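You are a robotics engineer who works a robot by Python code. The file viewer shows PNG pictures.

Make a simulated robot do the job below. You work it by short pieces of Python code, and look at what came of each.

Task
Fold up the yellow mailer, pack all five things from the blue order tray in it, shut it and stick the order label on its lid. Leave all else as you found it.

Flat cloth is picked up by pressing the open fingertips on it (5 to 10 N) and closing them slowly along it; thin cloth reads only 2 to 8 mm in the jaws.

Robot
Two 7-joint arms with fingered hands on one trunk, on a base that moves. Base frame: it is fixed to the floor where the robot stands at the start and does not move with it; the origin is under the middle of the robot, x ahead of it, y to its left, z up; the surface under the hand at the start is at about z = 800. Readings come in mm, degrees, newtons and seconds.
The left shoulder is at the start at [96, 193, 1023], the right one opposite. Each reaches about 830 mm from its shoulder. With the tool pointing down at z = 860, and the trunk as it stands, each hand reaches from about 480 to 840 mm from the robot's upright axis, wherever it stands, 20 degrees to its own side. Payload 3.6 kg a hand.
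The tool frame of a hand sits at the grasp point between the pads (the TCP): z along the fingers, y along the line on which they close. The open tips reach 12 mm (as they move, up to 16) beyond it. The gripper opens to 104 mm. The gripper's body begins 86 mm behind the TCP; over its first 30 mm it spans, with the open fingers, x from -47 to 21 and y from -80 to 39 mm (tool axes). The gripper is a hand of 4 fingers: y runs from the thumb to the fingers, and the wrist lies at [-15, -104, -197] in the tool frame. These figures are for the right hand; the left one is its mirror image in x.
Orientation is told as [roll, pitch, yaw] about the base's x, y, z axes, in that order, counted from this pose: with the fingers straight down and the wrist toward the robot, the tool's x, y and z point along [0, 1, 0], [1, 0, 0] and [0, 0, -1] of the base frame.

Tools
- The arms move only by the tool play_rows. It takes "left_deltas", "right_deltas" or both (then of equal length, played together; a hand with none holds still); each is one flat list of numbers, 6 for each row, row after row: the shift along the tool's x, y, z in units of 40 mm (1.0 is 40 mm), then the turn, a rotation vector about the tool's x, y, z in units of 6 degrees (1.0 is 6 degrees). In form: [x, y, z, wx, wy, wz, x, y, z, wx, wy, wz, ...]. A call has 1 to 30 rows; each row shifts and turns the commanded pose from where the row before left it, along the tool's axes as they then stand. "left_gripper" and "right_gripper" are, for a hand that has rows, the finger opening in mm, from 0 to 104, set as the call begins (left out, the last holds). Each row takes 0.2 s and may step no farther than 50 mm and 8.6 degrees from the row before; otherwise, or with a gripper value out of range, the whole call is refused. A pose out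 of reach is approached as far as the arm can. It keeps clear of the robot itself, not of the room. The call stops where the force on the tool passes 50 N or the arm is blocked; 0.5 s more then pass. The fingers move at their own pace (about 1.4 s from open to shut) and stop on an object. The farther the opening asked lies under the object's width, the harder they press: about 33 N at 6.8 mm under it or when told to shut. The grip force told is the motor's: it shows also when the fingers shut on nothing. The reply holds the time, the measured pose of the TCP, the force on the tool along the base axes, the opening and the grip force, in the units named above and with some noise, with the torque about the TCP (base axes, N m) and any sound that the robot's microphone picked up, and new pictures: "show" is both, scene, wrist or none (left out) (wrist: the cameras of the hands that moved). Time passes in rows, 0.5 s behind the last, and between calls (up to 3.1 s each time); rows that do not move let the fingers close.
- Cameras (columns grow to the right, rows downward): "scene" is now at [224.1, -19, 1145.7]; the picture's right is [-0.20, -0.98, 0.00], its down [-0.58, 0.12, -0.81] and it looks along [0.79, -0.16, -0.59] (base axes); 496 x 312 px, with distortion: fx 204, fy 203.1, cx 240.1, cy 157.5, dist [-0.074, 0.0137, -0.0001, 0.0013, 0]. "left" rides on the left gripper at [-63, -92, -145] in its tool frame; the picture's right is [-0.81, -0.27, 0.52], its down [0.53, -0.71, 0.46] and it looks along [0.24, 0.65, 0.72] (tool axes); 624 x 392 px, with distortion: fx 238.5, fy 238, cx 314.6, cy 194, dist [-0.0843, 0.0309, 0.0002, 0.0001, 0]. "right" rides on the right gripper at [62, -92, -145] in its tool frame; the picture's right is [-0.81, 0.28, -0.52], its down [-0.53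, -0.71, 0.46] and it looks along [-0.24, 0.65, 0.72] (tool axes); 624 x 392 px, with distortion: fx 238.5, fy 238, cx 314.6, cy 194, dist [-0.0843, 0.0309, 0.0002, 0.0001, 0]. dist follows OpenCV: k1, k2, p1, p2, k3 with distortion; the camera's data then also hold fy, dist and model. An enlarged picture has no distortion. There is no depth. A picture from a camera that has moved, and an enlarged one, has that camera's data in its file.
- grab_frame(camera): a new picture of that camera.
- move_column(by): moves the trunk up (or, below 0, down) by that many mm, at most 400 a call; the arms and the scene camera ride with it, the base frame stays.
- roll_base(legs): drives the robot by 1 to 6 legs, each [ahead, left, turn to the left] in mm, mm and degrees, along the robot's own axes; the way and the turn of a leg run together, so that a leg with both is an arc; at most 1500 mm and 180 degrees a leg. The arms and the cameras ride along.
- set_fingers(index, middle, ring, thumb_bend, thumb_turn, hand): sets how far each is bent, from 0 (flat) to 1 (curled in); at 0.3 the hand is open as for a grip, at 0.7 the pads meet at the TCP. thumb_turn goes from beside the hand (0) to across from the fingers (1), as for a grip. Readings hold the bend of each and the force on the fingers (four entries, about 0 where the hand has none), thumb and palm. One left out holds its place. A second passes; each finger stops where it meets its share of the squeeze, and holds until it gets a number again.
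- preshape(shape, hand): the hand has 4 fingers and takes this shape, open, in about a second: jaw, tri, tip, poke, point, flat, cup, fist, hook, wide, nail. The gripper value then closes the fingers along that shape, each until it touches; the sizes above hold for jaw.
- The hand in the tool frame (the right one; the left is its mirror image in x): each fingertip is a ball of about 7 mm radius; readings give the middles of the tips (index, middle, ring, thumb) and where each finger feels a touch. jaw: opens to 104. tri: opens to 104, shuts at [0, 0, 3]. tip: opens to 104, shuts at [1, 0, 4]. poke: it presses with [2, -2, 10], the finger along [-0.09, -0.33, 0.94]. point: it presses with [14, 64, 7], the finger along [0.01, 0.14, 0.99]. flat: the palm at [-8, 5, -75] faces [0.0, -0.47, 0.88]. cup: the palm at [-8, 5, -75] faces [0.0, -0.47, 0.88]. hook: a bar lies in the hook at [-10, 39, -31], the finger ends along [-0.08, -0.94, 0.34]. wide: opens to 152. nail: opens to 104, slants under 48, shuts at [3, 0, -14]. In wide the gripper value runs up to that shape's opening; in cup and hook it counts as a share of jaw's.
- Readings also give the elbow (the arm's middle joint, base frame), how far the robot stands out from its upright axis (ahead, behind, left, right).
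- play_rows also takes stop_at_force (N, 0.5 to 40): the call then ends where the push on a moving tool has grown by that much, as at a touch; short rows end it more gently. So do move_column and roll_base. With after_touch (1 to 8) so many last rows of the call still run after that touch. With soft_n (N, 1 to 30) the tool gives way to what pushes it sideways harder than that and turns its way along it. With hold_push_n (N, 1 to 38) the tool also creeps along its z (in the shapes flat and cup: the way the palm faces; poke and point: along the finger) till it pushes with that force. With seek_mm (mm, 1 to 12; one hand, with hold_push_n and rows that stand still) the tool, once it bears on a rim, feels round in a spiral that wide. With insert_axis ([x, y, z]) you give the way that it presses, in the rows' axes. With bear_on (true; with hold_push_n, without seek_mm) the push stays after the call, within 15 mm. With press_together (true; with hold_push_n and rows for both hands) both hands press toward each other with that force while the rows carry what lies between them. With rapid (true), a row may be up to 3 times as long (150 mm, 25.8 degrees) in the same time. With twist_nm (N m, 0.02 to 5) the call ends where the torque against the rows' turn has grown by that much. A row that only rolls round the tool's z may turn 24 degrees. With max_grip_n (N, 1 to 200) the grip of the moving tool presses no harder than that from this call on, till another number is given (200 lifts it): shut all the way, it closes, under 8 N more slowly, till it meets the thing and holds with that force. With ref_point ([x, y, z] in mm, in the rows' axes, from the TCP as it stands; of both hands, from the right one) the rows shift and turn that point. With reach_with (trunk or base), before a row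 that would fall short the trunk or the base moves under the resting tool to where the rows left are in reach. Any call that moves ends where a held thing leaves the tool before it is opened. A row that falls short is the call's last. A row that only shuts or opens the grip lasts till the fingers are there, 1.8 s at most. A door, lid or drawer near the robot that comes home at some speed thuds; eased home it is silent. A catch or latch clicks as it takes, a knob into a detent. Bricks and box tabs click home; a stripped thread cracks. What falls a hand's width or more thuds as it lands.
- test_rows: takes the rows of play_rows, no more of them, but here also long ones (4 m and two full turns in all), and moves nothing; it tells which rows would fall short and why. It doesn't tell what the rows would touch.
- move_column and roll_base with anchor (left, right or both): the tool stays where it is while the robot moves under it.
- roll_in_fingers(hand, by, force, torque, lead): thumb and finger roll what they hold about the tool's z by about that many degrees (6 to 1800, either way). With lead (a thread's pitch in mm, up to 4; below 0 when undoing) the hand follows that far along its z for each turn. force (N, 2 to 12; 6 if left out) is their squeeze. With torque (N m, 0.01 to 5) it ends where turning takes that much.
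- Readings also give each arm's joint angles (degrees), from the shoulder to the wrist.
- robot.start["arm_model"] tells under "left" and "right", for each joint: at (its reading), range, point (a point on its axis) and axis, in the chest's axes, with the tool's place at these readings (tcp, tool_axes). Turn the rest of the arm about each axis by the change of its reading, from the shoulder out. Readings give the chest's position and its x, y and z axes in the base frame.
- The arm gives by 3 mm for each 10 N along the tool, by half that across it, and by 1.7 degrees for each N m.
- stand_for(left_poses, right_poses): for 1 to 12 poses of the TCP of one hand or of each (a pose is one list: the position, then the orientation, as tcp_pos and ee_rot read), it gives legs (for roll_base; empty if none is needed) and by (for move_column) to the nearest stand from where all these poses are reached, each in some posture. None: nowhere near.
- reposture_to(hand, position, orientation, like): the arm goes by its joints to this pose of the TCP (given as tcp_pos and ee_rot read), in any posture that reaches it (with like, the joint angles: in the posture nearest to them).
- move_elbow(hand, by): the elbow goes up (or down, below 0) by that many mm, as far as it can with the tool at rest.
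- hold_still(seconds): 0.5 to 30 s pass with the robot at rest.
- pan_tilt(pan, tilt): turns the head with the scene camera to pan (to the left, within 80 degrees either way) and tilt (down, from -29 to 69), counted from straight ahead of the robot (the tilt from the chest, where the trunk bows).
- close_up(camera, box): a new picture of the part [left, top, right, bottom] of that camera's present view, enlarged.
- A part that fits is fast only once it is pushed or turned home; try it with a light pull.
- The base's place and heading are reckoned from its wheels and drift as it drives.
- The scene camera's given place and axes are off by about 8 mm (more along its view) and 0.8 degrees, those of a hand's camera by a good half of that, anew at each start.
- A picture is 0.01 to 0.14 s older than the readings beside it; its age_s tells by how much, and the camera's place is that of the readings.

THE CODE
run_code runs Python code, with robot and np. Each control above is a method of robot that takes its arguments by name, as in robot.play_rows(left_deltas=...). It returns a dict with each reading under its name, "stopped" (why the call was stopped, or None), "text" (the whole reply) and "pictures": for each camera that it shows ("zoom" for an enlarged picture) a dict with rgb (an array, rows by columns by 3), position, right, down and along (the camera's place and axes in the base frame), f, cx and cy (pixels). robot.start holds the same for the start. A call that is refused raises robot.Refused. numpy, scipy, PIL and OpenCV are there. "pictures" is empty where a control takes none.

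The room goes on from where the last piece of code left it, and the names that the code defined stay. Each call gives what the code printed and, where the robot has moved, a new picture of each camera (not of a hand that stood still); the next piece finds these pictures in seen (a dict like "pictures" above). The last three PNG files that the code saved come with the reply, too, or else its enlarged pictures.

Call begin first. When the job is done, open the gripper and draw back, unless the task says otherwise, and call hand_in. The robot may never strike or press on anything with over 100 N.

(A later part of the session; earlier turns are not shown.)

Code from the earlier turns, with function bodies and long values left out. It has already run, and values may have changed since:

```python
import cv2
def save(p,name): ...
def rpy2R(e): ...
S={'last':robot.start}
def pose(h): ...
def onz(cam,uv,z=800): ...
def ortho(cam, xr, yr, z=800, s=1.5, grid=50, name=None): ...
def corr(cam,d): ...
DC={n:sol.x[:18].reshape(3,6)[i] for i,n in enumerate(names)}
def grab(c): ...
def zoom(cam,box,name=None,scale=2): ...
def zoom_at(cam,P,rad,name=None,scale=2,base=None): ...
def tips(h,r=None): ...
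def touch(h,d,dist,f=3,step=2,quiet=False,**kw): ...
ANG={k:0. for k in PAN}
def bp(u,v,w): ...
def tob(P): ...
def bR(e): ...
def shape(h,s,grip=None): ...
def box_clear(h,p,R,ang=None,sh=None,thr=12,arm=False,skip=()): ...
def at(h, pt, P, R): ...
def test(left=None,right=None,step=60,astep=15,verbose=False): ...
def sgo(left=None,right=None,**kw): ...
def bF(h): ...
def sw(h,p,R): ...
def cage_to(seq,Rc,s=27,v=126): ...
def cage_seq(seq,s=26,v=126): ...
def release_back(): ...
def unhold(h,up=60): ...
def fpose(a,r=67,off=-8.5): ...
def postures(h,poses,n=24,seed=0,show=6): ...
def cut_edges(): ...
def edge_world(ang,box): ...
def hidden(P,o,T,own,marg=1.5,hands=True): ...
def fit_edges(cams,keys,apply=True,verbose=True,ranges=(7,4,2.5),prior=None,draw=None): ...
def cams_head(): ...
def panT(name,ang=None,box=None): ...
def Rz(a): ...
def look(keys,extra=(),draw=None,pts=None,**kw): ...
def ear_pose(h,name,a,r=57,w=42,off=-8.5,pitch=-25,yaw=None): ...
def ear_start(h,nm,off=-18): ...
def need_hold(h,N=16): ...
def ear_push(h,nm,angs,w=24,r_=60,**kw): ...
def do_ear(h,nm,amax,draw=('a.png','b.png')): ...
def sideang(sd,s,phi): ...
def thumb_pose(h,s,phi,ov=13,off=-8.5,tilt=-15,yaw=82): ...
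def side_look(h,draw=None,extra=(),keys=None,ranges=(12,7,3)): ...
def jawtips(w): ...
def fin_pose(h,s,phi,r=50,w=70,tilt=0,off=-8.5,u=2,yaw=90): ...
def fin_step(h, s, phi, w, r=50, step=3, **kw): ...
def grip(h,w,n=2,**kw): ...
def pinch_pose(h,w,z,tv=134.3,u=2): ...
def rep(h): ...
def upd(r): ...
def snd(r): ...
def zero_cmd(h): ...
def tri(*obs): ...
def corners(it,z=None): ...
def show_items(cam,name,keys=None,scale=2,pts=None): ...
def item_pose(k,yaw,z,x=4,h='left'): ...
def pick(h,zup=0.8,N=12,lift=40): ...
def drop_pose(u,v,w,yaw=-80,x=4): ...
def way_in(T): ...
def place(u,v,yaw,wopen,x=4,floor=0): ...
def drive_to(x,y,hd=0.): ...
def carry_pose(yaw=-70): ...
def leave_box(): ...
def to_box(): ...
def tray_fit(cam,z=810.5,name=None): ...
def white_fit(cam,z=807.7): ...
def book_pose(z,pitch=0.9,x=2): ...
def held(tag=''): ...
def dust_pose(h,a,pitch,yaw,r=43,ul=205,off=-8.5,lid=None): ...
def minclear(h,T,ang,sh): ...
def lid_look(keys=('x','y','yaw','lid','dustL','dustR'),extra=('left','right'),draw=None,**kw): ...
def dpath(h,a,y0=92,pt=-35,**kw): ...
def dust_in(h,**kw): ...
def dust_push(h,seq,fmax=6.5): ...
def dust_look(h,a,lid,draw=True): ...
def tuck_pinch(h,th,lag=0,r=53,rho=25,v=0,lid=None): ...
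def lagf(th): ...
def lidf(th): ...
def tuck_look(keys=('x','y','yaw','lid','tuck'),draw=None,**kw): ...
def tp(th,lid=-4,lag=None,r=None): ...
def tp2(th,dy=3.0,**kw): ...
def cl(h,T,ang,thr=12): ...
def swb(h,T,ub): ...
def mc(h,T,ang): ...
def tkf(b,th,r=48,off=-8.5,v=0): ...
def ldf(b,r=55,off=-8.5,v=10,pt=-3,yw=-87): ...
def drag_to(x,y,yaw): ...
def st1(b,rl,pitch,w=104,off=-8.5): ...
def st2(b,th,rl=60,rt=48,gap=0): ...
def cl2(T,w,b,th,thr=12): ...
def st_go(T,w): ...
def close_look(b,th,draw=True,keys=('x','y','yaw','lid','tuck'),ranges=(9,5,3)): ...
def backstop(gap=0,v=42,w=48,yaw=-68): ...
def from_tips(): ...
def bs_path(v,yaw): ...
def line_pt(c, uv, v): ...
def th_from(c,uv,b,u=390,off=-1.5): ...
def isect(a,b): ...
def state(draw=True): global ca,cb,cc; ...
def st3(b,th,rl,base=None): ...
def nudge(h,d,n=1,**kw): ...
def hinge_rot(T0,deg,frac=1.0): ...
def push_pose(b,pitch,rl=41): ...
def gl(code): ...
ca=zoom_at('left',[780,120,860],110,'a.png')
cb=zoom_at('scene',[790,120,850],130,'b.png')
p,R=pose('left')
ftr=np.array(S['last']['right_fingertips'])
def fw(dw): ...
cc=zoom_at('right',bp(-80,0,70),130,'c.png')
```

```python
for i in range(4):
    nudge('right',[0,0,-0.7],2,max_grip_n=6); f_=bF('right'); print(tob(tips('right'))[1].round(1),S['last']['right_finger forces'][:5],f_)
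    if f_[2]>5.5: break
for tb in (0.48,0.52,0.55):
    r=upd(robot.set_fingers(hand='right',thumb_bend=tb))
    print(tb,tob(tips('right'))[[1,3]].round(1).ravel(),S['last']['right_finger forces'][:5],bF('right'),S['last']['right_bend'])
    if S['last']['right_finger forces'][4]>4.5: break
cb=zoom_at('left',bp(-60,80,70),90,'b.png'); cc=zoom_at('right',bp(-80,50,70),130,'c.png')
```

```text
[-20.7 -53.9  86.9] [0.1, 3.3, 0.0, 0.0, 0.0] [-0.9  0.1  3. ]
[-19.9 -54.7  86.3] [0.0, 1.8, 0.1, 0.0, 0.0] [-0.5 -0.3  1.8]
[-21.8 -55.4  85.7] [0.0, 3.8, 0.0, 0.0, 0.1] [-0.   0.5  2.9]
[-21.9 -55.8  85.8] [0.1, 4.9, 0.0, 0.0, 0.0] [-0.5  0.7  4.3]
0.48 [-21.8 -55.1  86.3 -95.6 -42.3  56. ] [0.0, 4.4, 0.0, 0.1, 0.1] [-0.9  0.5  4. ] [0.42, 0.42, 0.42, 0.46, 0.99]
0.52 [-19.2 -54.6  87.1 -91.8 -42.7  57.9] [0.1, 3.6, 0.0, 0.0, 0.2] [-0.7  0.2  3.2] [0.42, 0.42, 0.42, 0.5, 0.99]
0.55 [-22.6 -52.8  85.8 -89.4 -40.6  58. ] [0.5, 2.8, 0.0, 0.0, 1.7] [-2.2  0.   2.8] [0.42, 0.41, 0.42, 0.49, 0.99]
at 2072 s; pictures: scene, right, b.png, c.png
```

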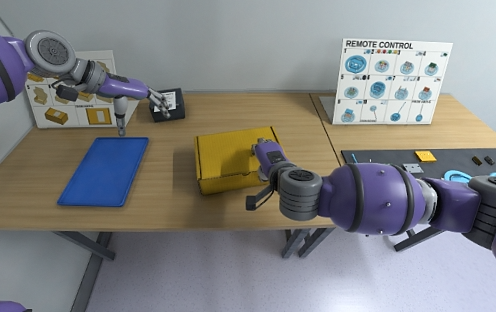

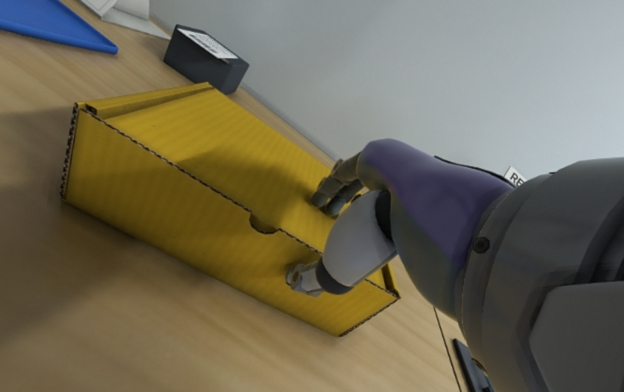

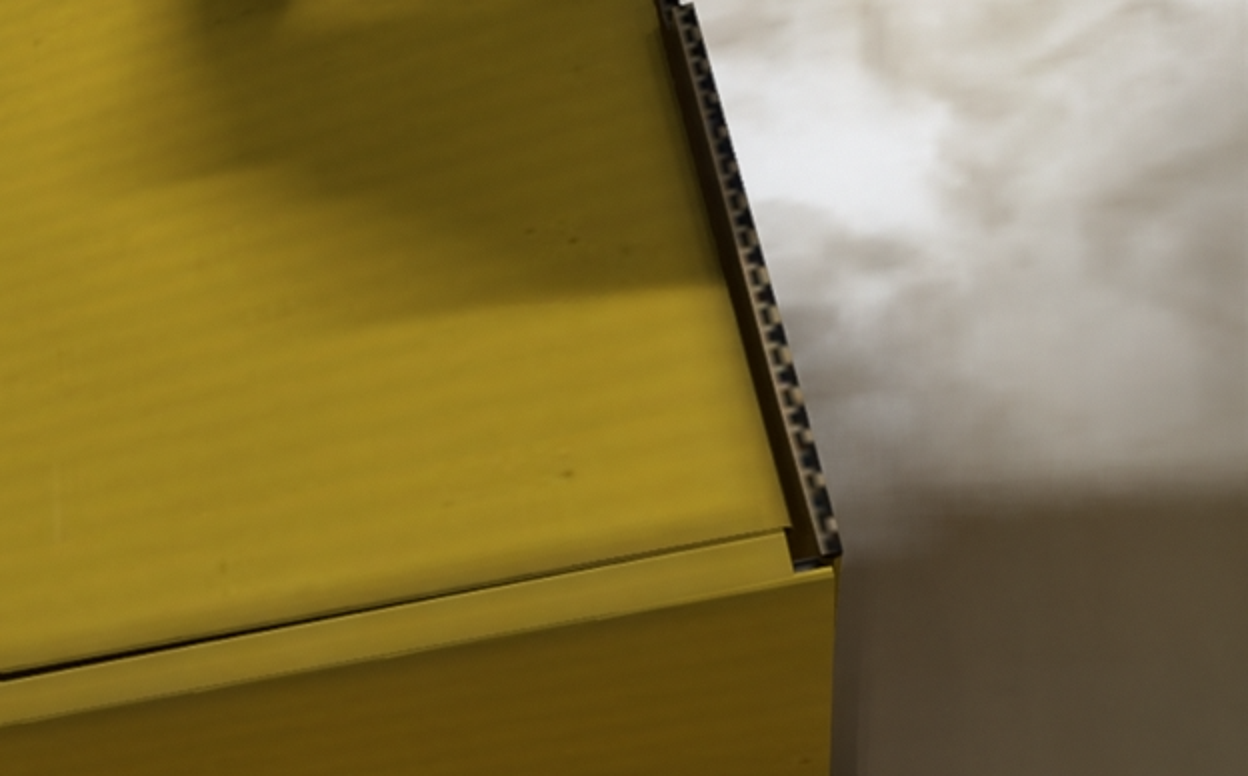

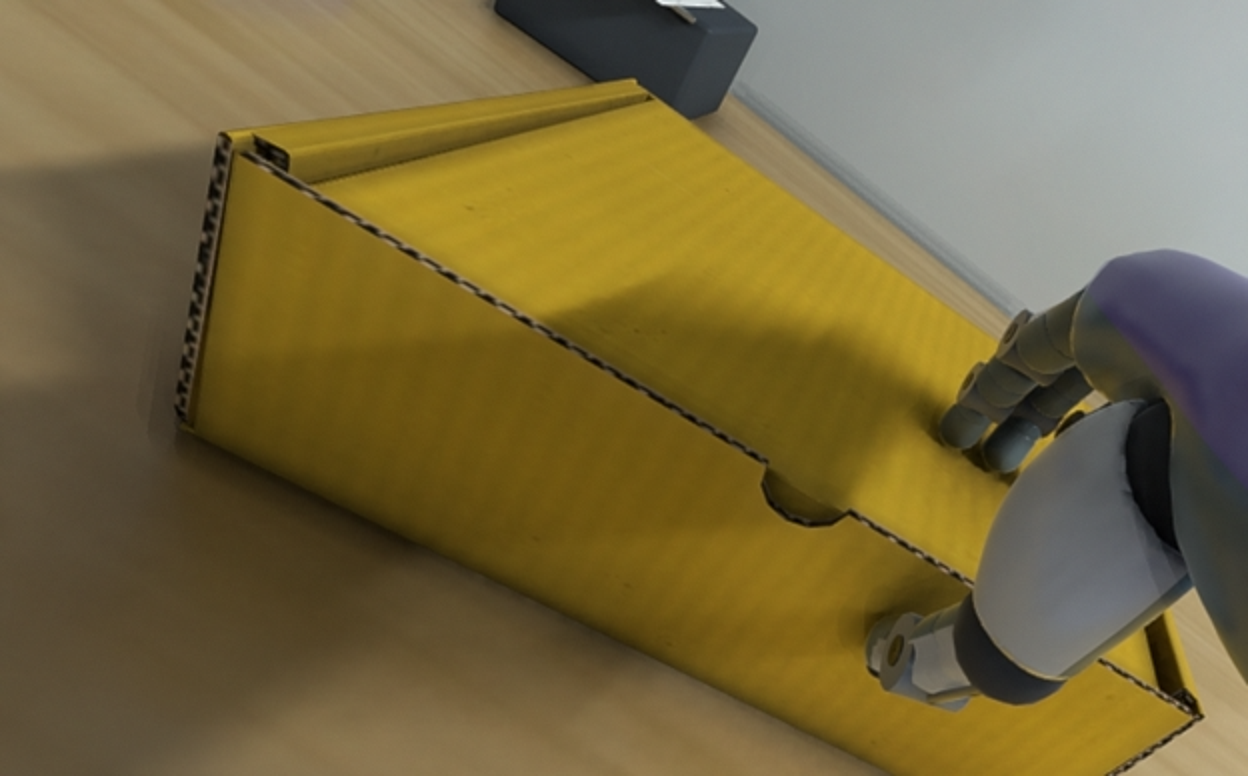

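```python
r=upd(robot.set_fingers(hand='right',thumb_bend=0.58)); print(tob(tips('right'))[[1,3]].round(1).ravel(),S['last']['right_finger forces'][:5],bF('right'),S['last']['right_bend'])
r=upd(robot.hold_still(seconds=1)); print(tob(tips('right'))[[1,3]].round(1).ravel(),S['last']['right_finger forces'][:5],bF('right'),S['last']['right_bend'])
ca=zoom_at('left',bp(-60,80,70),90,'a.png')
r=upd(robot.set_fingers(hand='right',thumb_bend=0.38))
p,R=pose('right'); sgo(right=[(p+[0,0,10],R),(p+[-20,-20,80],R)],step=10,quiet=True)
cb=zoom_at('left',bp(-60,80,70),90,'b.png'); cc=zoom_at('right',bp(-40,30,70),170,'c.png')
```

```text
[-22.5 -52.8  85.6 -88.6 -40.9  57.9] [0.5, 2.7, 0.0, 0.0, 2.0] [-1.9 -0.3  3. ] [0.42, 0.41, 0.42, 0.48, 0.99]
[-22.6 -52.9  85.6 -88.6 -41.   57.9] [0.4, 2.7, 0.1, 0.1, 2.0] [-1.7 -0.2  3.3] [0.42, 0.41, 0.42, 0.48, 0.99]
at 2084 s; pictures: scene, right, a.png, b.png, c.png
```

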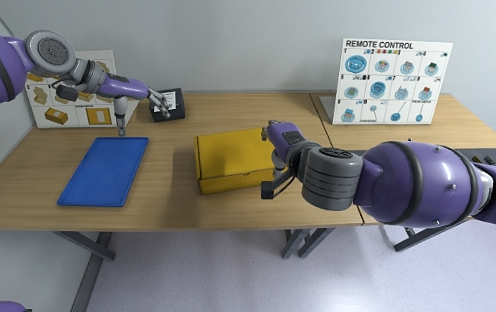

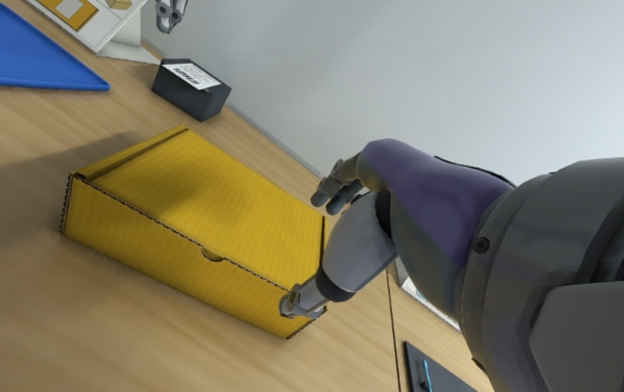

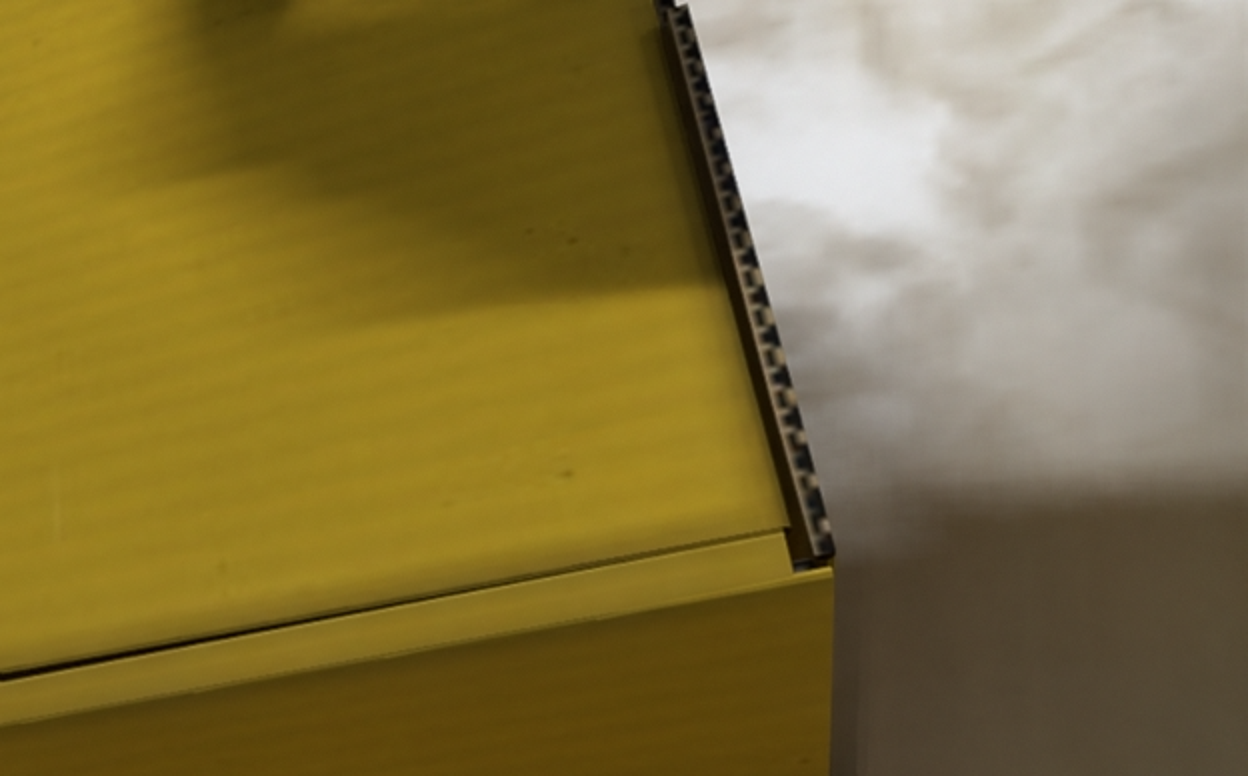

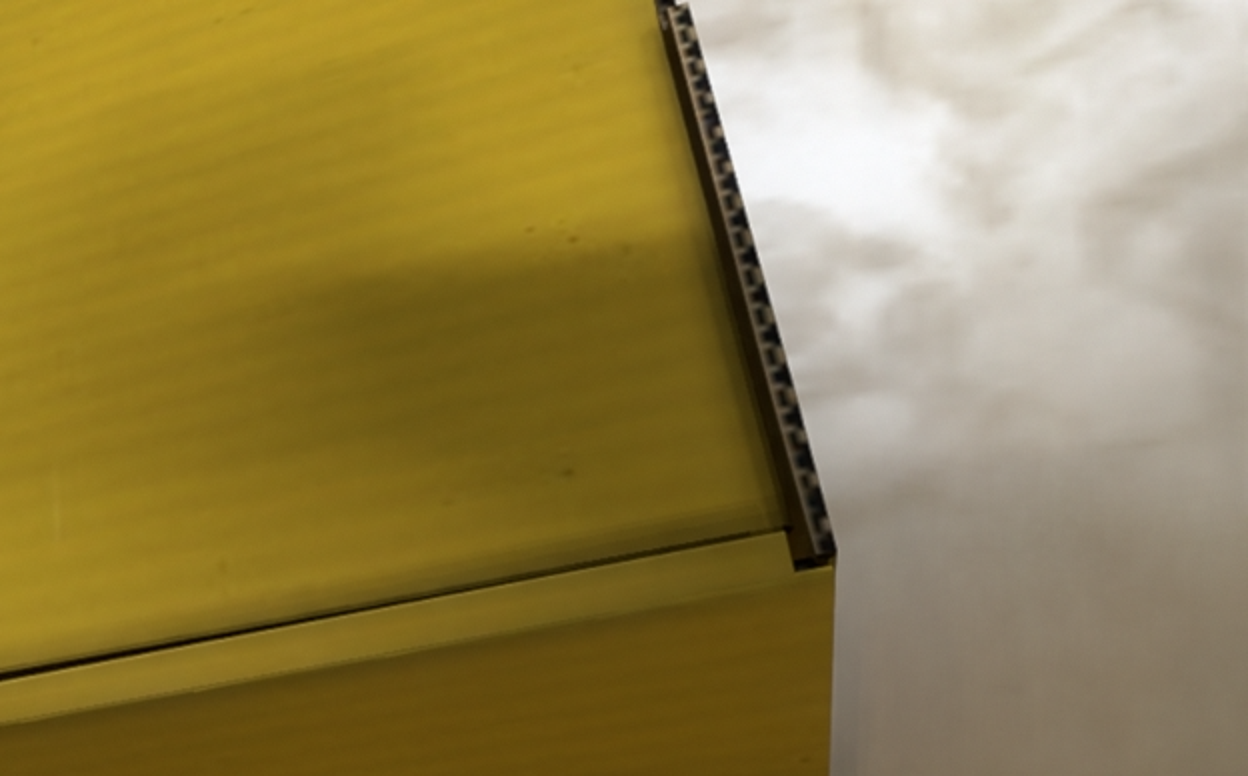

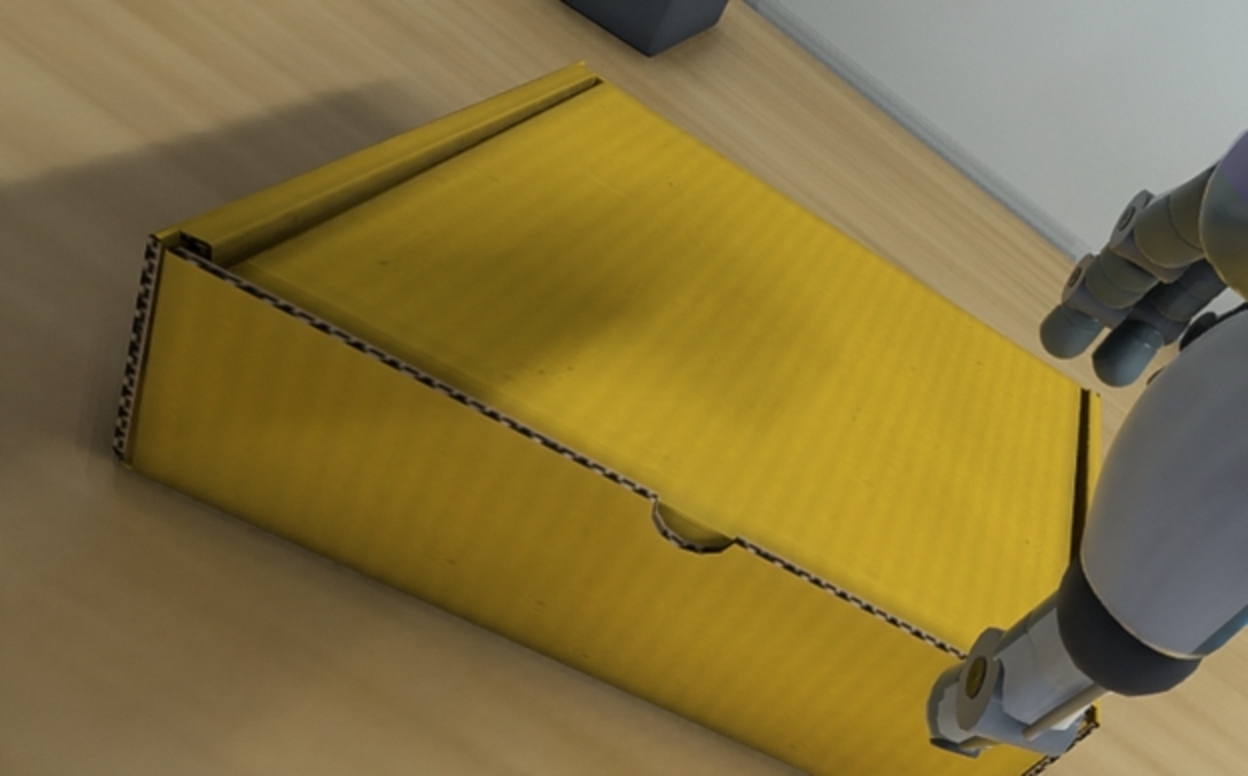

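```python
ANG['front']=90
shape('right','jaw',104)
X,Y,H=S['last']['robot x, y, heading']
sgo(right=(np.array([430,Y-230,1000.]),rpy2R([0,-10,25])),left=(np.array([430,Y+300,1010.]),rpy2R([0,-10,-35])),step=25,quiet=True)
c=grab('scene'); print(onz(c,[[72,310],[95,245]],0), onz(c,[[0,160],[30,125]],800))
print(S['last']['stands out'],S['last']['left_elbow'],S['last']['right_elbow'])
ortho(c,(300,950),(-600,650),z=800,s=1,grid=100,name='a.png')
```

```text
[[133.1 741.    0. ]
 [481.7 764.7   0. ]] [[537.  692.3 800. ]
 [723.2 711.6 800. ]]
[532.0, 260.0, 568.0, 568.0] [65.2, 336.2, 1211.6] [103.6, -670.9, 1202.2]
at 2090 s; pictures: scene, right, left, a.png
```

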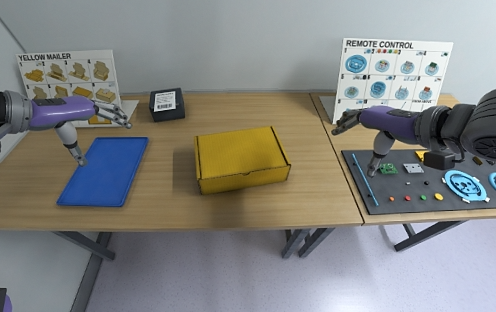

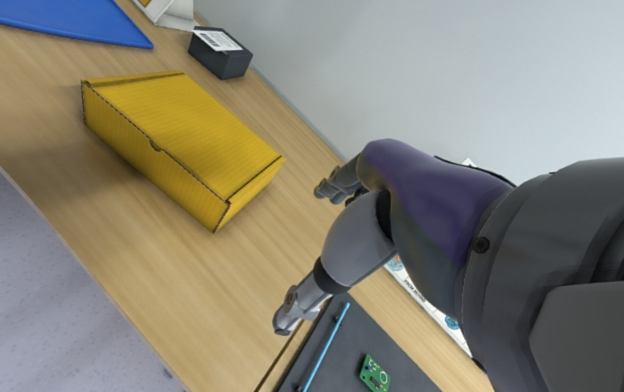

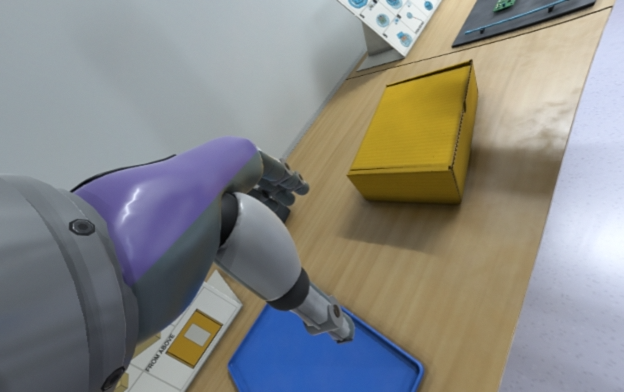

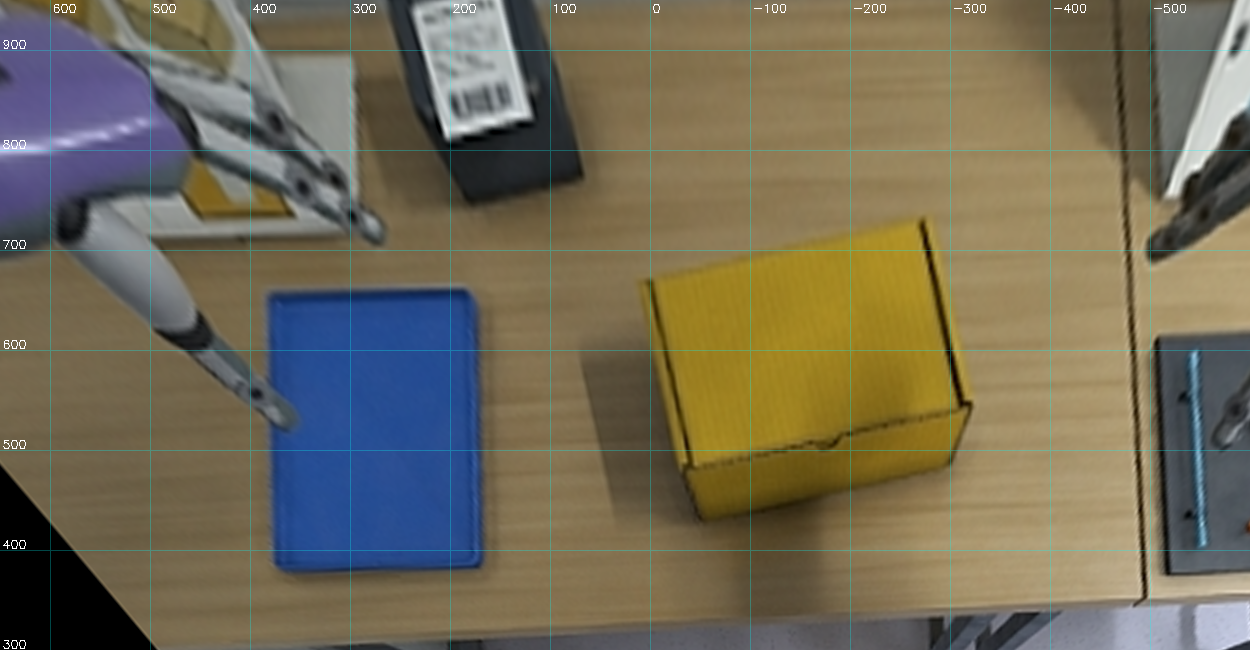

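```python
ca=zoom('left',[110,265,270,365],'a.png')
r=drive_to(-10,30,0)
r=upd(robot.pan_tilt(pan=15,tilt=42))
cb=zoom_at('scene',[760,440,900],200,'b.png')
cc=zoom_at('scene',[790,130,860],100,'c.png')
```

```text
at [-9.5, 31.3, 0.2] None
at 2098 s; pictures: scene, right, left, a.png, b.png, c.png
```

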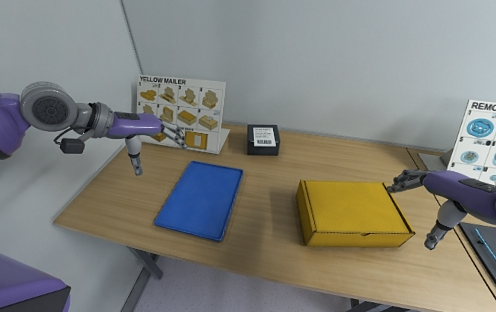

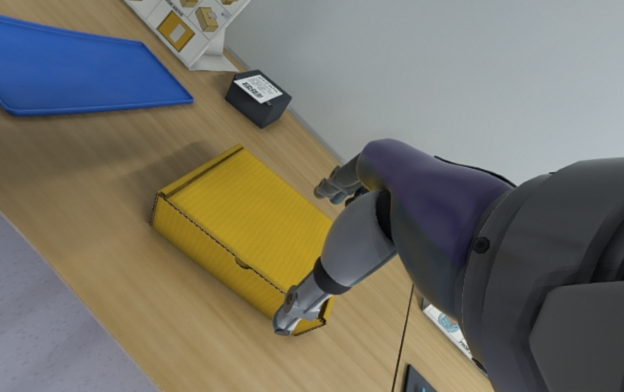

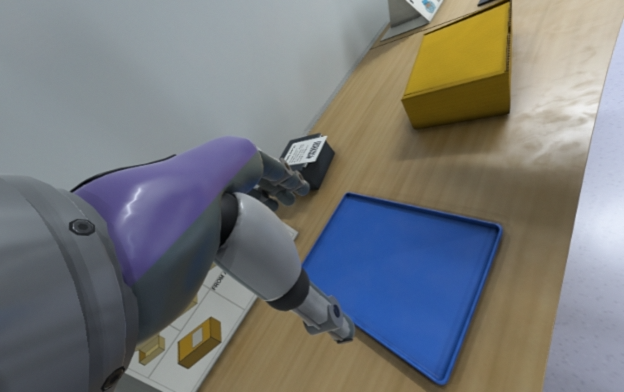

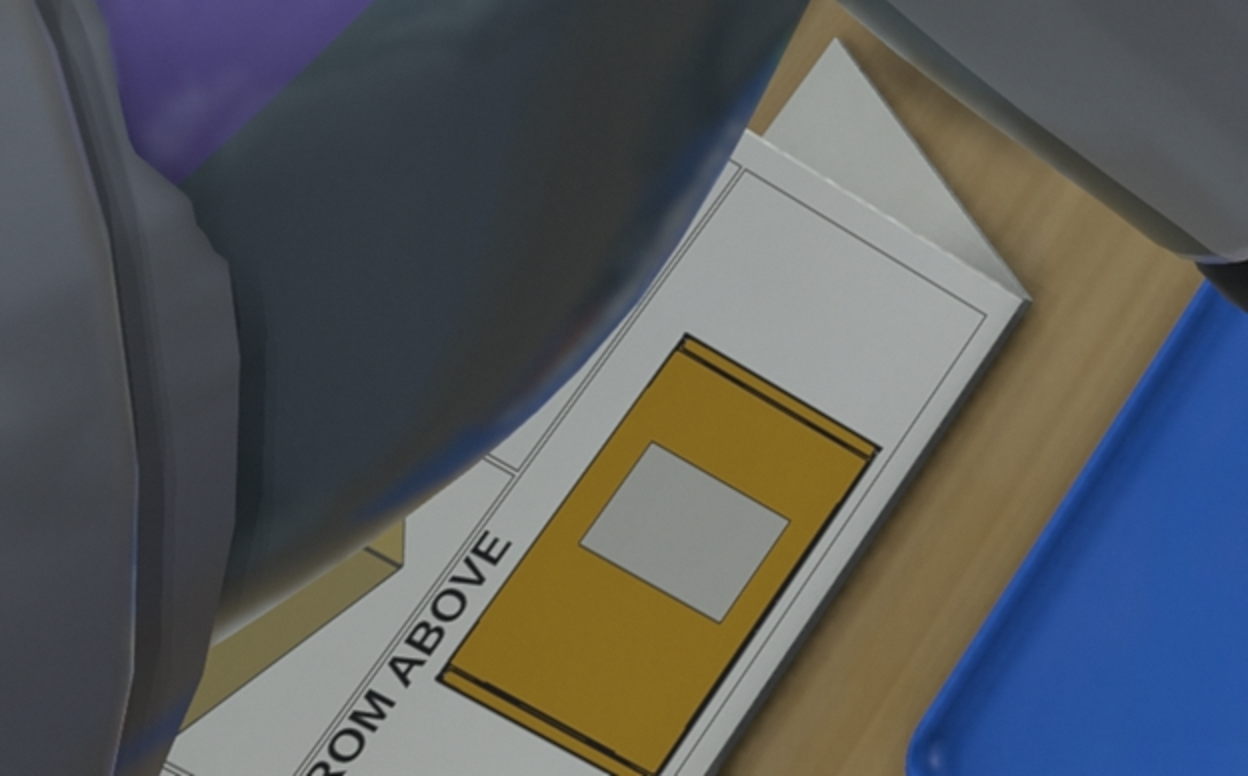

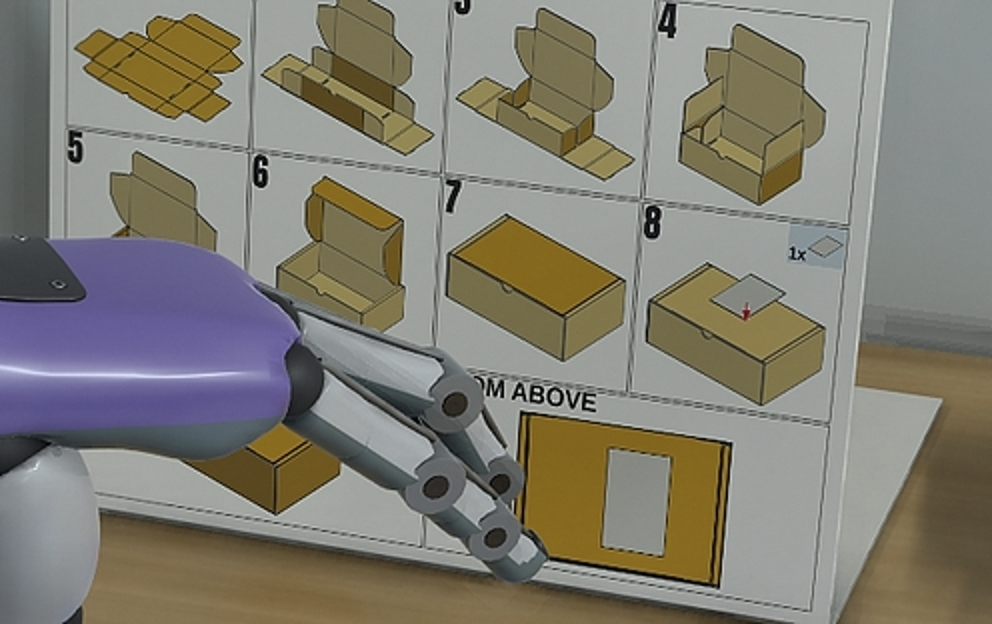

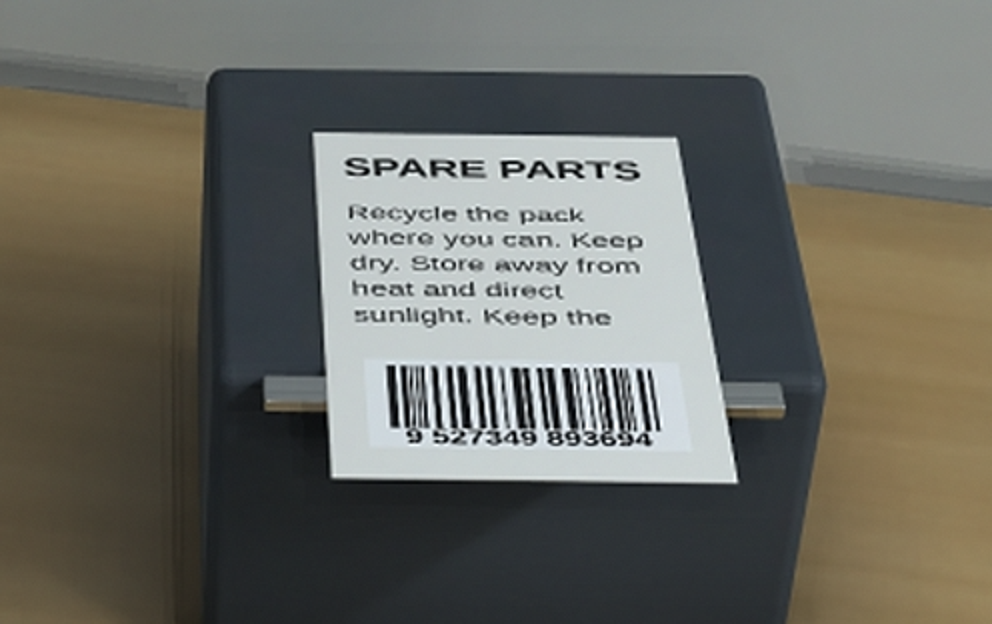

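```python
cboard=ca
ds=zoom_at('scene',[790,130,860],100,'a.png')
dl=zoom_at('left',[780,130,860],110,'b.png')
dr=zoom_at('right',[780,130,860],110,'c.png')
```

```text
at 2102 s; pictures: a.png, b.png, c.png
```

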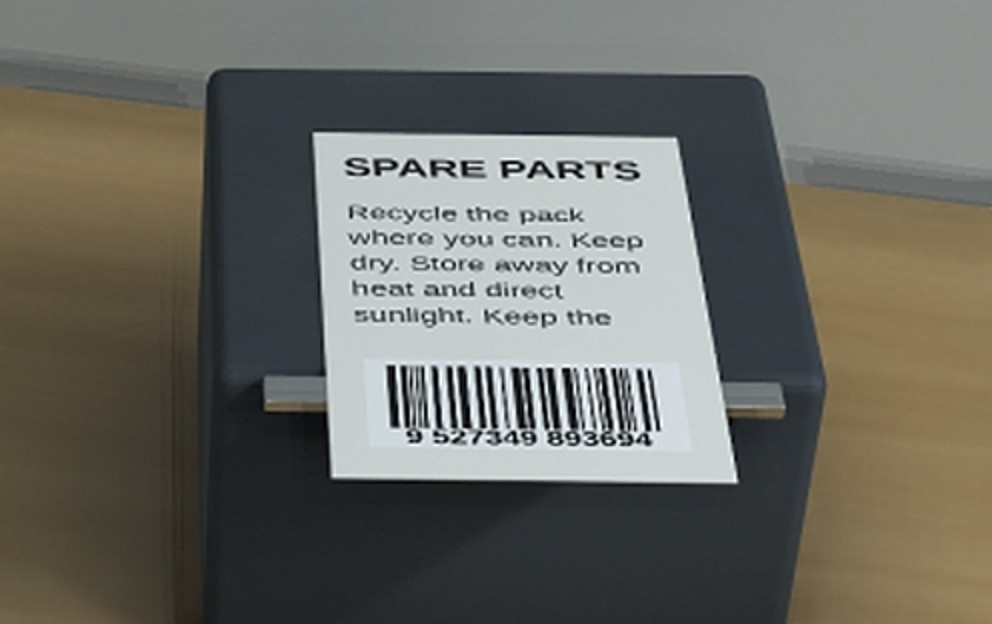

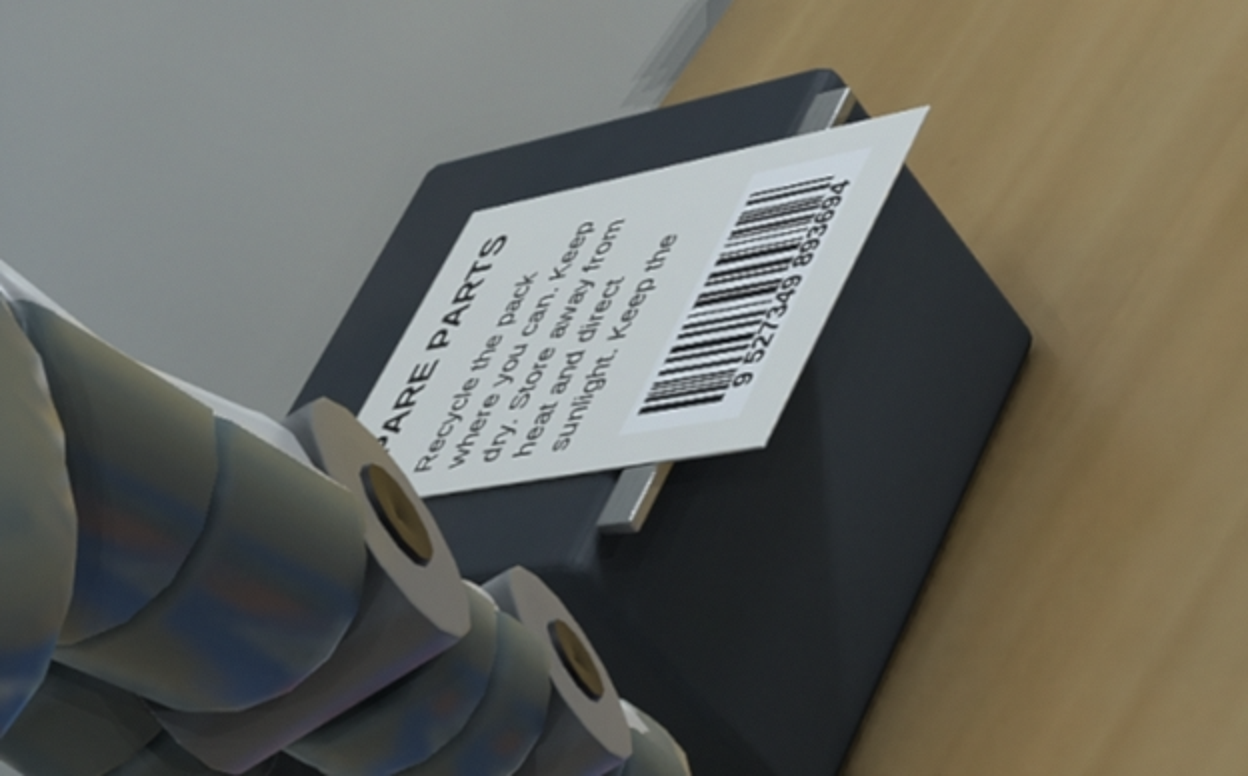

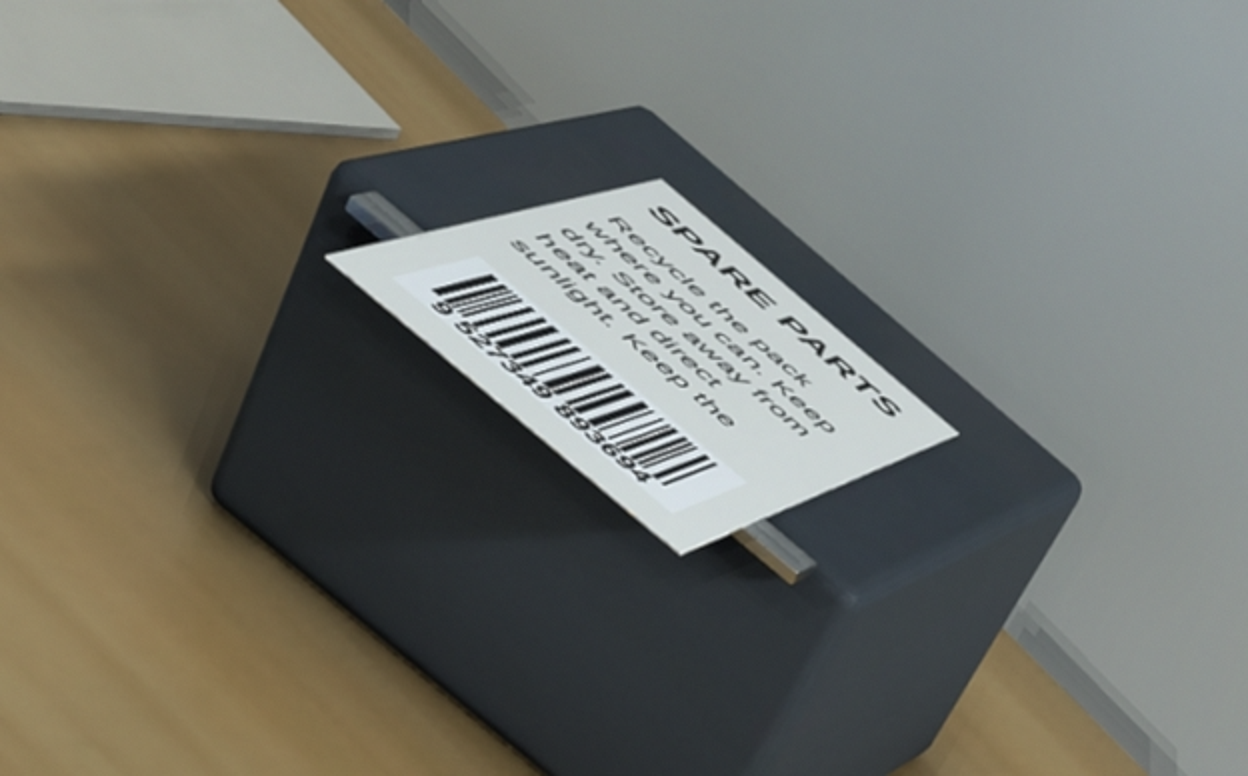

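```python
LP={}
for nm,obs in dict(FL=((ds,(331,477)),(dl,(765,447)),(dr,(324,256))),
    FR=((ds,(738,483)),(dl,(930,105)),(dr,(682,555))),
    BR=((ds,(677,138)),(dl,(473,212)),(dr,(959,434))),
    BL=((ds,(313,131)),(dr,(661,179))),
    barL=((ds,(265,403)),(dl,(633,524)),(dr,(349,202))),
    barR=((ds,(785,409)),(dl,(849,88)),(dr,(797,574))),
    dispFLtop=((ds,(217,381)),(dl,(580,560)),(dr,(338,168))),
    dispFRtop=((ds,(820,382)),(dl,(828,72)),(dr,(850,598)))).items():
    P,e=tri(*obs); LP[nm]=P; print(nm,P.round(1),round(e,1))
print('w',np.linalg.norm(LP['FL']-LP['FR']),'l',np.linalg.norm(LP['FR']-LP['BR']),np.linalg.norm(LP['FL']-LP['BL']))
d=LP['BR']-LP['FR']; print('yaw',np.degrees(np.arctan2(d[1],d[0]))); d=LP['FL']-LP['FR']; print(np.degrees(np.arctan2(-d[0],d[1])))
# board
src=np.array([[685,335],[881,449],[438,679]],float)
def inter(p1,p2,p3,p4):
    l=np.cross(np.cross([*p1,1],[*p2,1]),np.cross([*p3,1],[*p4,1])); return l[:2]/l[2]
fl=inter((438,679),(640,775),(881,449),(659,775)); print(fl)
Hm=cv2.getPerspectiveTransform(np.float32([[685,335],[881,449],fl,[438,679]]),np.float32([[83,-127],[-83,-127],[-83,127],[83,127]]))
q=cv2.perspectiveTransform(np.float32([[[652,441],[789,521],[721,624],[580,544]]]),Hm)[0]; print(q.round(1),q.mean(0))
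```

```text
FL [711.6 148.3 874.4] 0.3
FR [730.5  74.2 874.1] 0.3
BR [841.3 101.7 874.5] 0.5
BL [822.8 175.8 874.6] 0.2
barL [732.6 165.6 872.7] 0.4
barR [756.9  68.7 873. ] 0.4
dispFLtop [737.4 175.2 873.1] 1.3
dispFRtop [768.2  63.3 871.7] 0.6
w 76.5368788146853 l 114.20577578587785 114.5779445160359
yaw 13.956474137999011
14.277971821840069
[654.4 781.8]
[[ 58.5 -59.1]
 [-56.2 -56.7]
 [-57.9  21.2]
 [ 57.8  17.5]] [  0.5 -19.3]
at 2102 s; pictures: none, as the robot has not moved
```

```python
print(robot.start['pictures'].keys())
c0=corr(robot.start['pictures']['scene'],DC['scene']); c1=grab('scene')
i0=ortho(c0,(280,950),(-50,620),z=803,s=1,grid=50); i1=ortho(c1,(280,950),(-50,620),z=803,s=1,grid=50)
save(np.hstack([i0,i1]),'a.png')
tray_fit(c0); tray_fit(c1); TF=tray_fit(zoom_at('scene',[515,265,815],260))
```

```text
dict_keys(['scene', 'right', 'left'])
tray centre 538.7 263.9 size 273.9 204.3 yaw 4.1
tray centre 511.2 267.4 size 272.5 202.1 yaw 1.3
tray centre 510.1 265.7 size 273.0 201.9 yaw 1.2
at 2105 s; pictures: a.png
```

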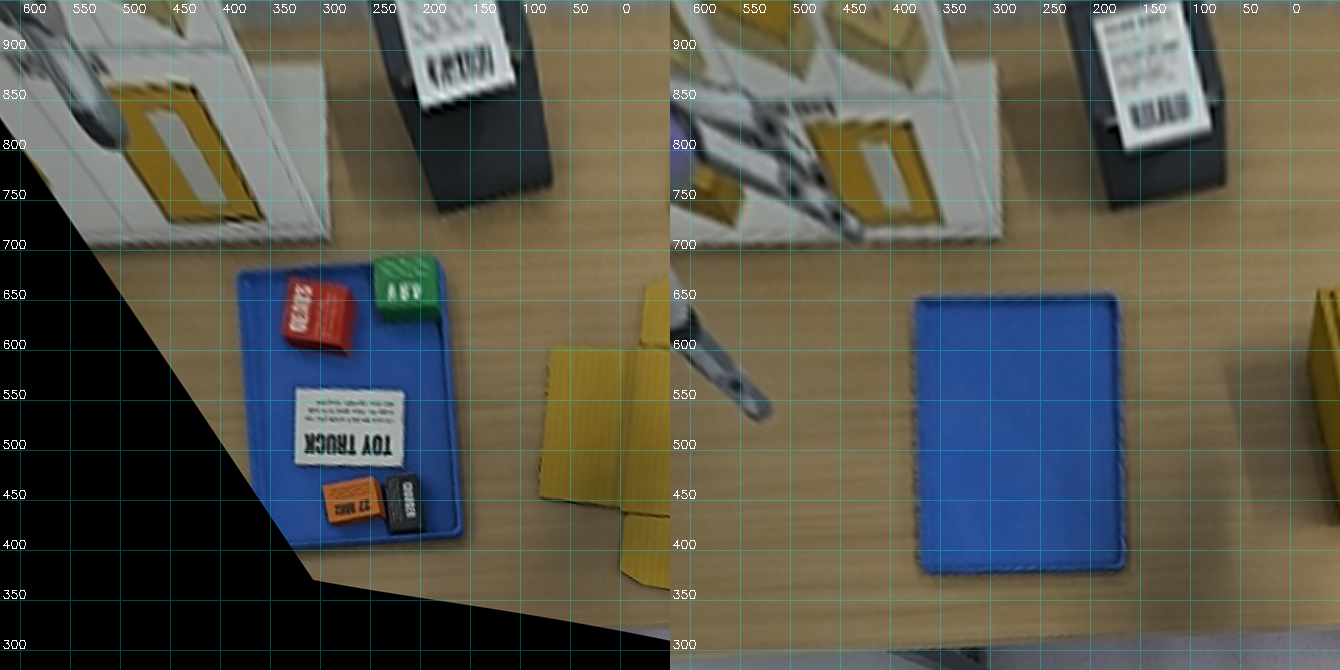

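```python
Rt=rpy2R([0,-8,0]); near=np.array([TF[0],TF[1],0])+Rz(TF[2])@[-137,-2,0]; print(near)
def thp(P): return at('left',[0,-60,2],P,Rt)
P0=near+[-20,3,830]
W=[thp(P0+[0,0,80]),thp(P0)]
print(test(left=W),sw('left',*W[1]),box_clear('left',*W[1],sh=104.,arm=True))
sgo(left=W,step=25,quiet=True)
r=touch('left',[0,0,-1],26,f=2,step=1.5,quiet=True); print(tips('left').round(1),S['last']['left_finger forces'])
zoom_at('left',near+[0,0,806],90,'a.png');
```

```text
[373.2 260.8   0. ]
True 303 []
NOTE ["stopped in row 18 (left hand): the force on the tool changed by as much as was asked; the commanded pose now lies on the row's line, as far along as the tool got"]
[[469.5 257.7 821.9]
 [470.4 273.7 820.9]
 [472.5 290.5 825.3]
 [354.2 263.2 806.8]] [0.1, 0.0, 0.0, 0.1, 1.0, 0.1]
at 2115 s; pictures: scene, left, a.png
```

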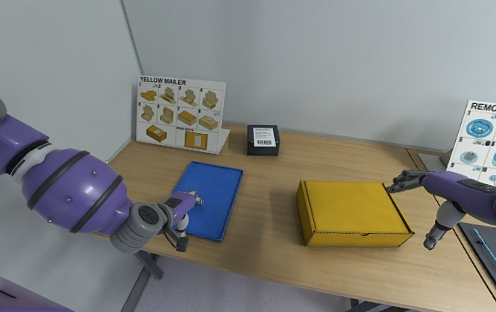

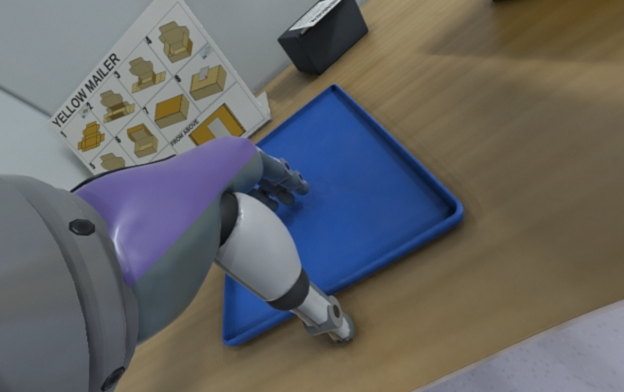

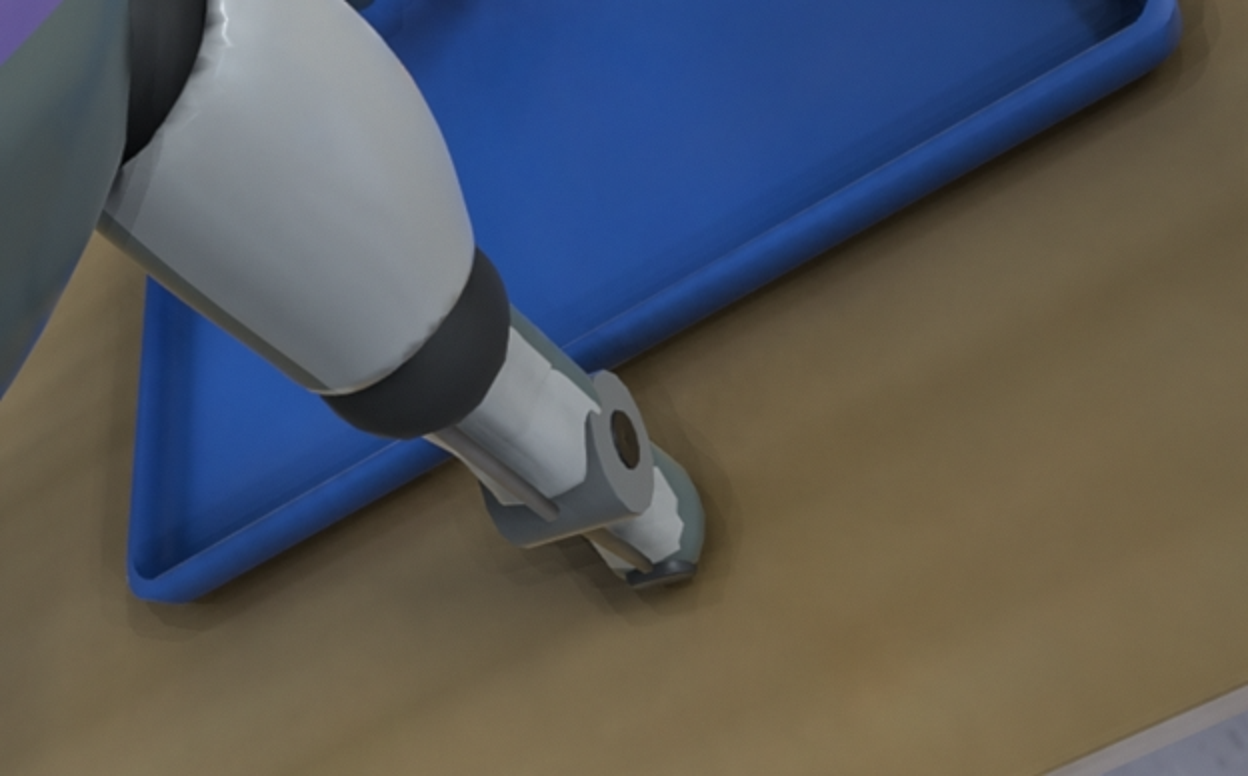

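```python
p,R=pose('left'); sgo(left=(p+[0,0,2.5],R),step=2,quiet=True)
b_=S['last']['left_bend']; r=upd(robot.set_fingers(hand='left',index=0.3,middle=0.3,ring=0.3,thumb_bend=0.3)); t=tips('left')[3]; print(t)
p,R=pose('left')
r=sgo(left=[(p+[366-t[0],261-t[1],809.3-t[2]],R),(p+[387-t[0],254-t[1],809.3-t[2]],R)],step=2,quiet=True,stop_at_force=4); print(tips('left')[3],S['last']['left_finger forces'])
p,R=pose('left'); sgo(left=(p+[-8,0,0],R),step=4,quiet=True)
TF2=tray_fit(zoom_at('scene',[530,265,815],260,'a.png'))
```

```text
[353.6 262.9 808.6]
[386.8 253.9 810.1] [0.0, 0.0, 0.0, 0.0, 0.6, 0.0]
tray centre 530.0 263.7 size 273.3 201.8 yaw 2.4
at 2125 s; pictures: scene, left, a.png
```

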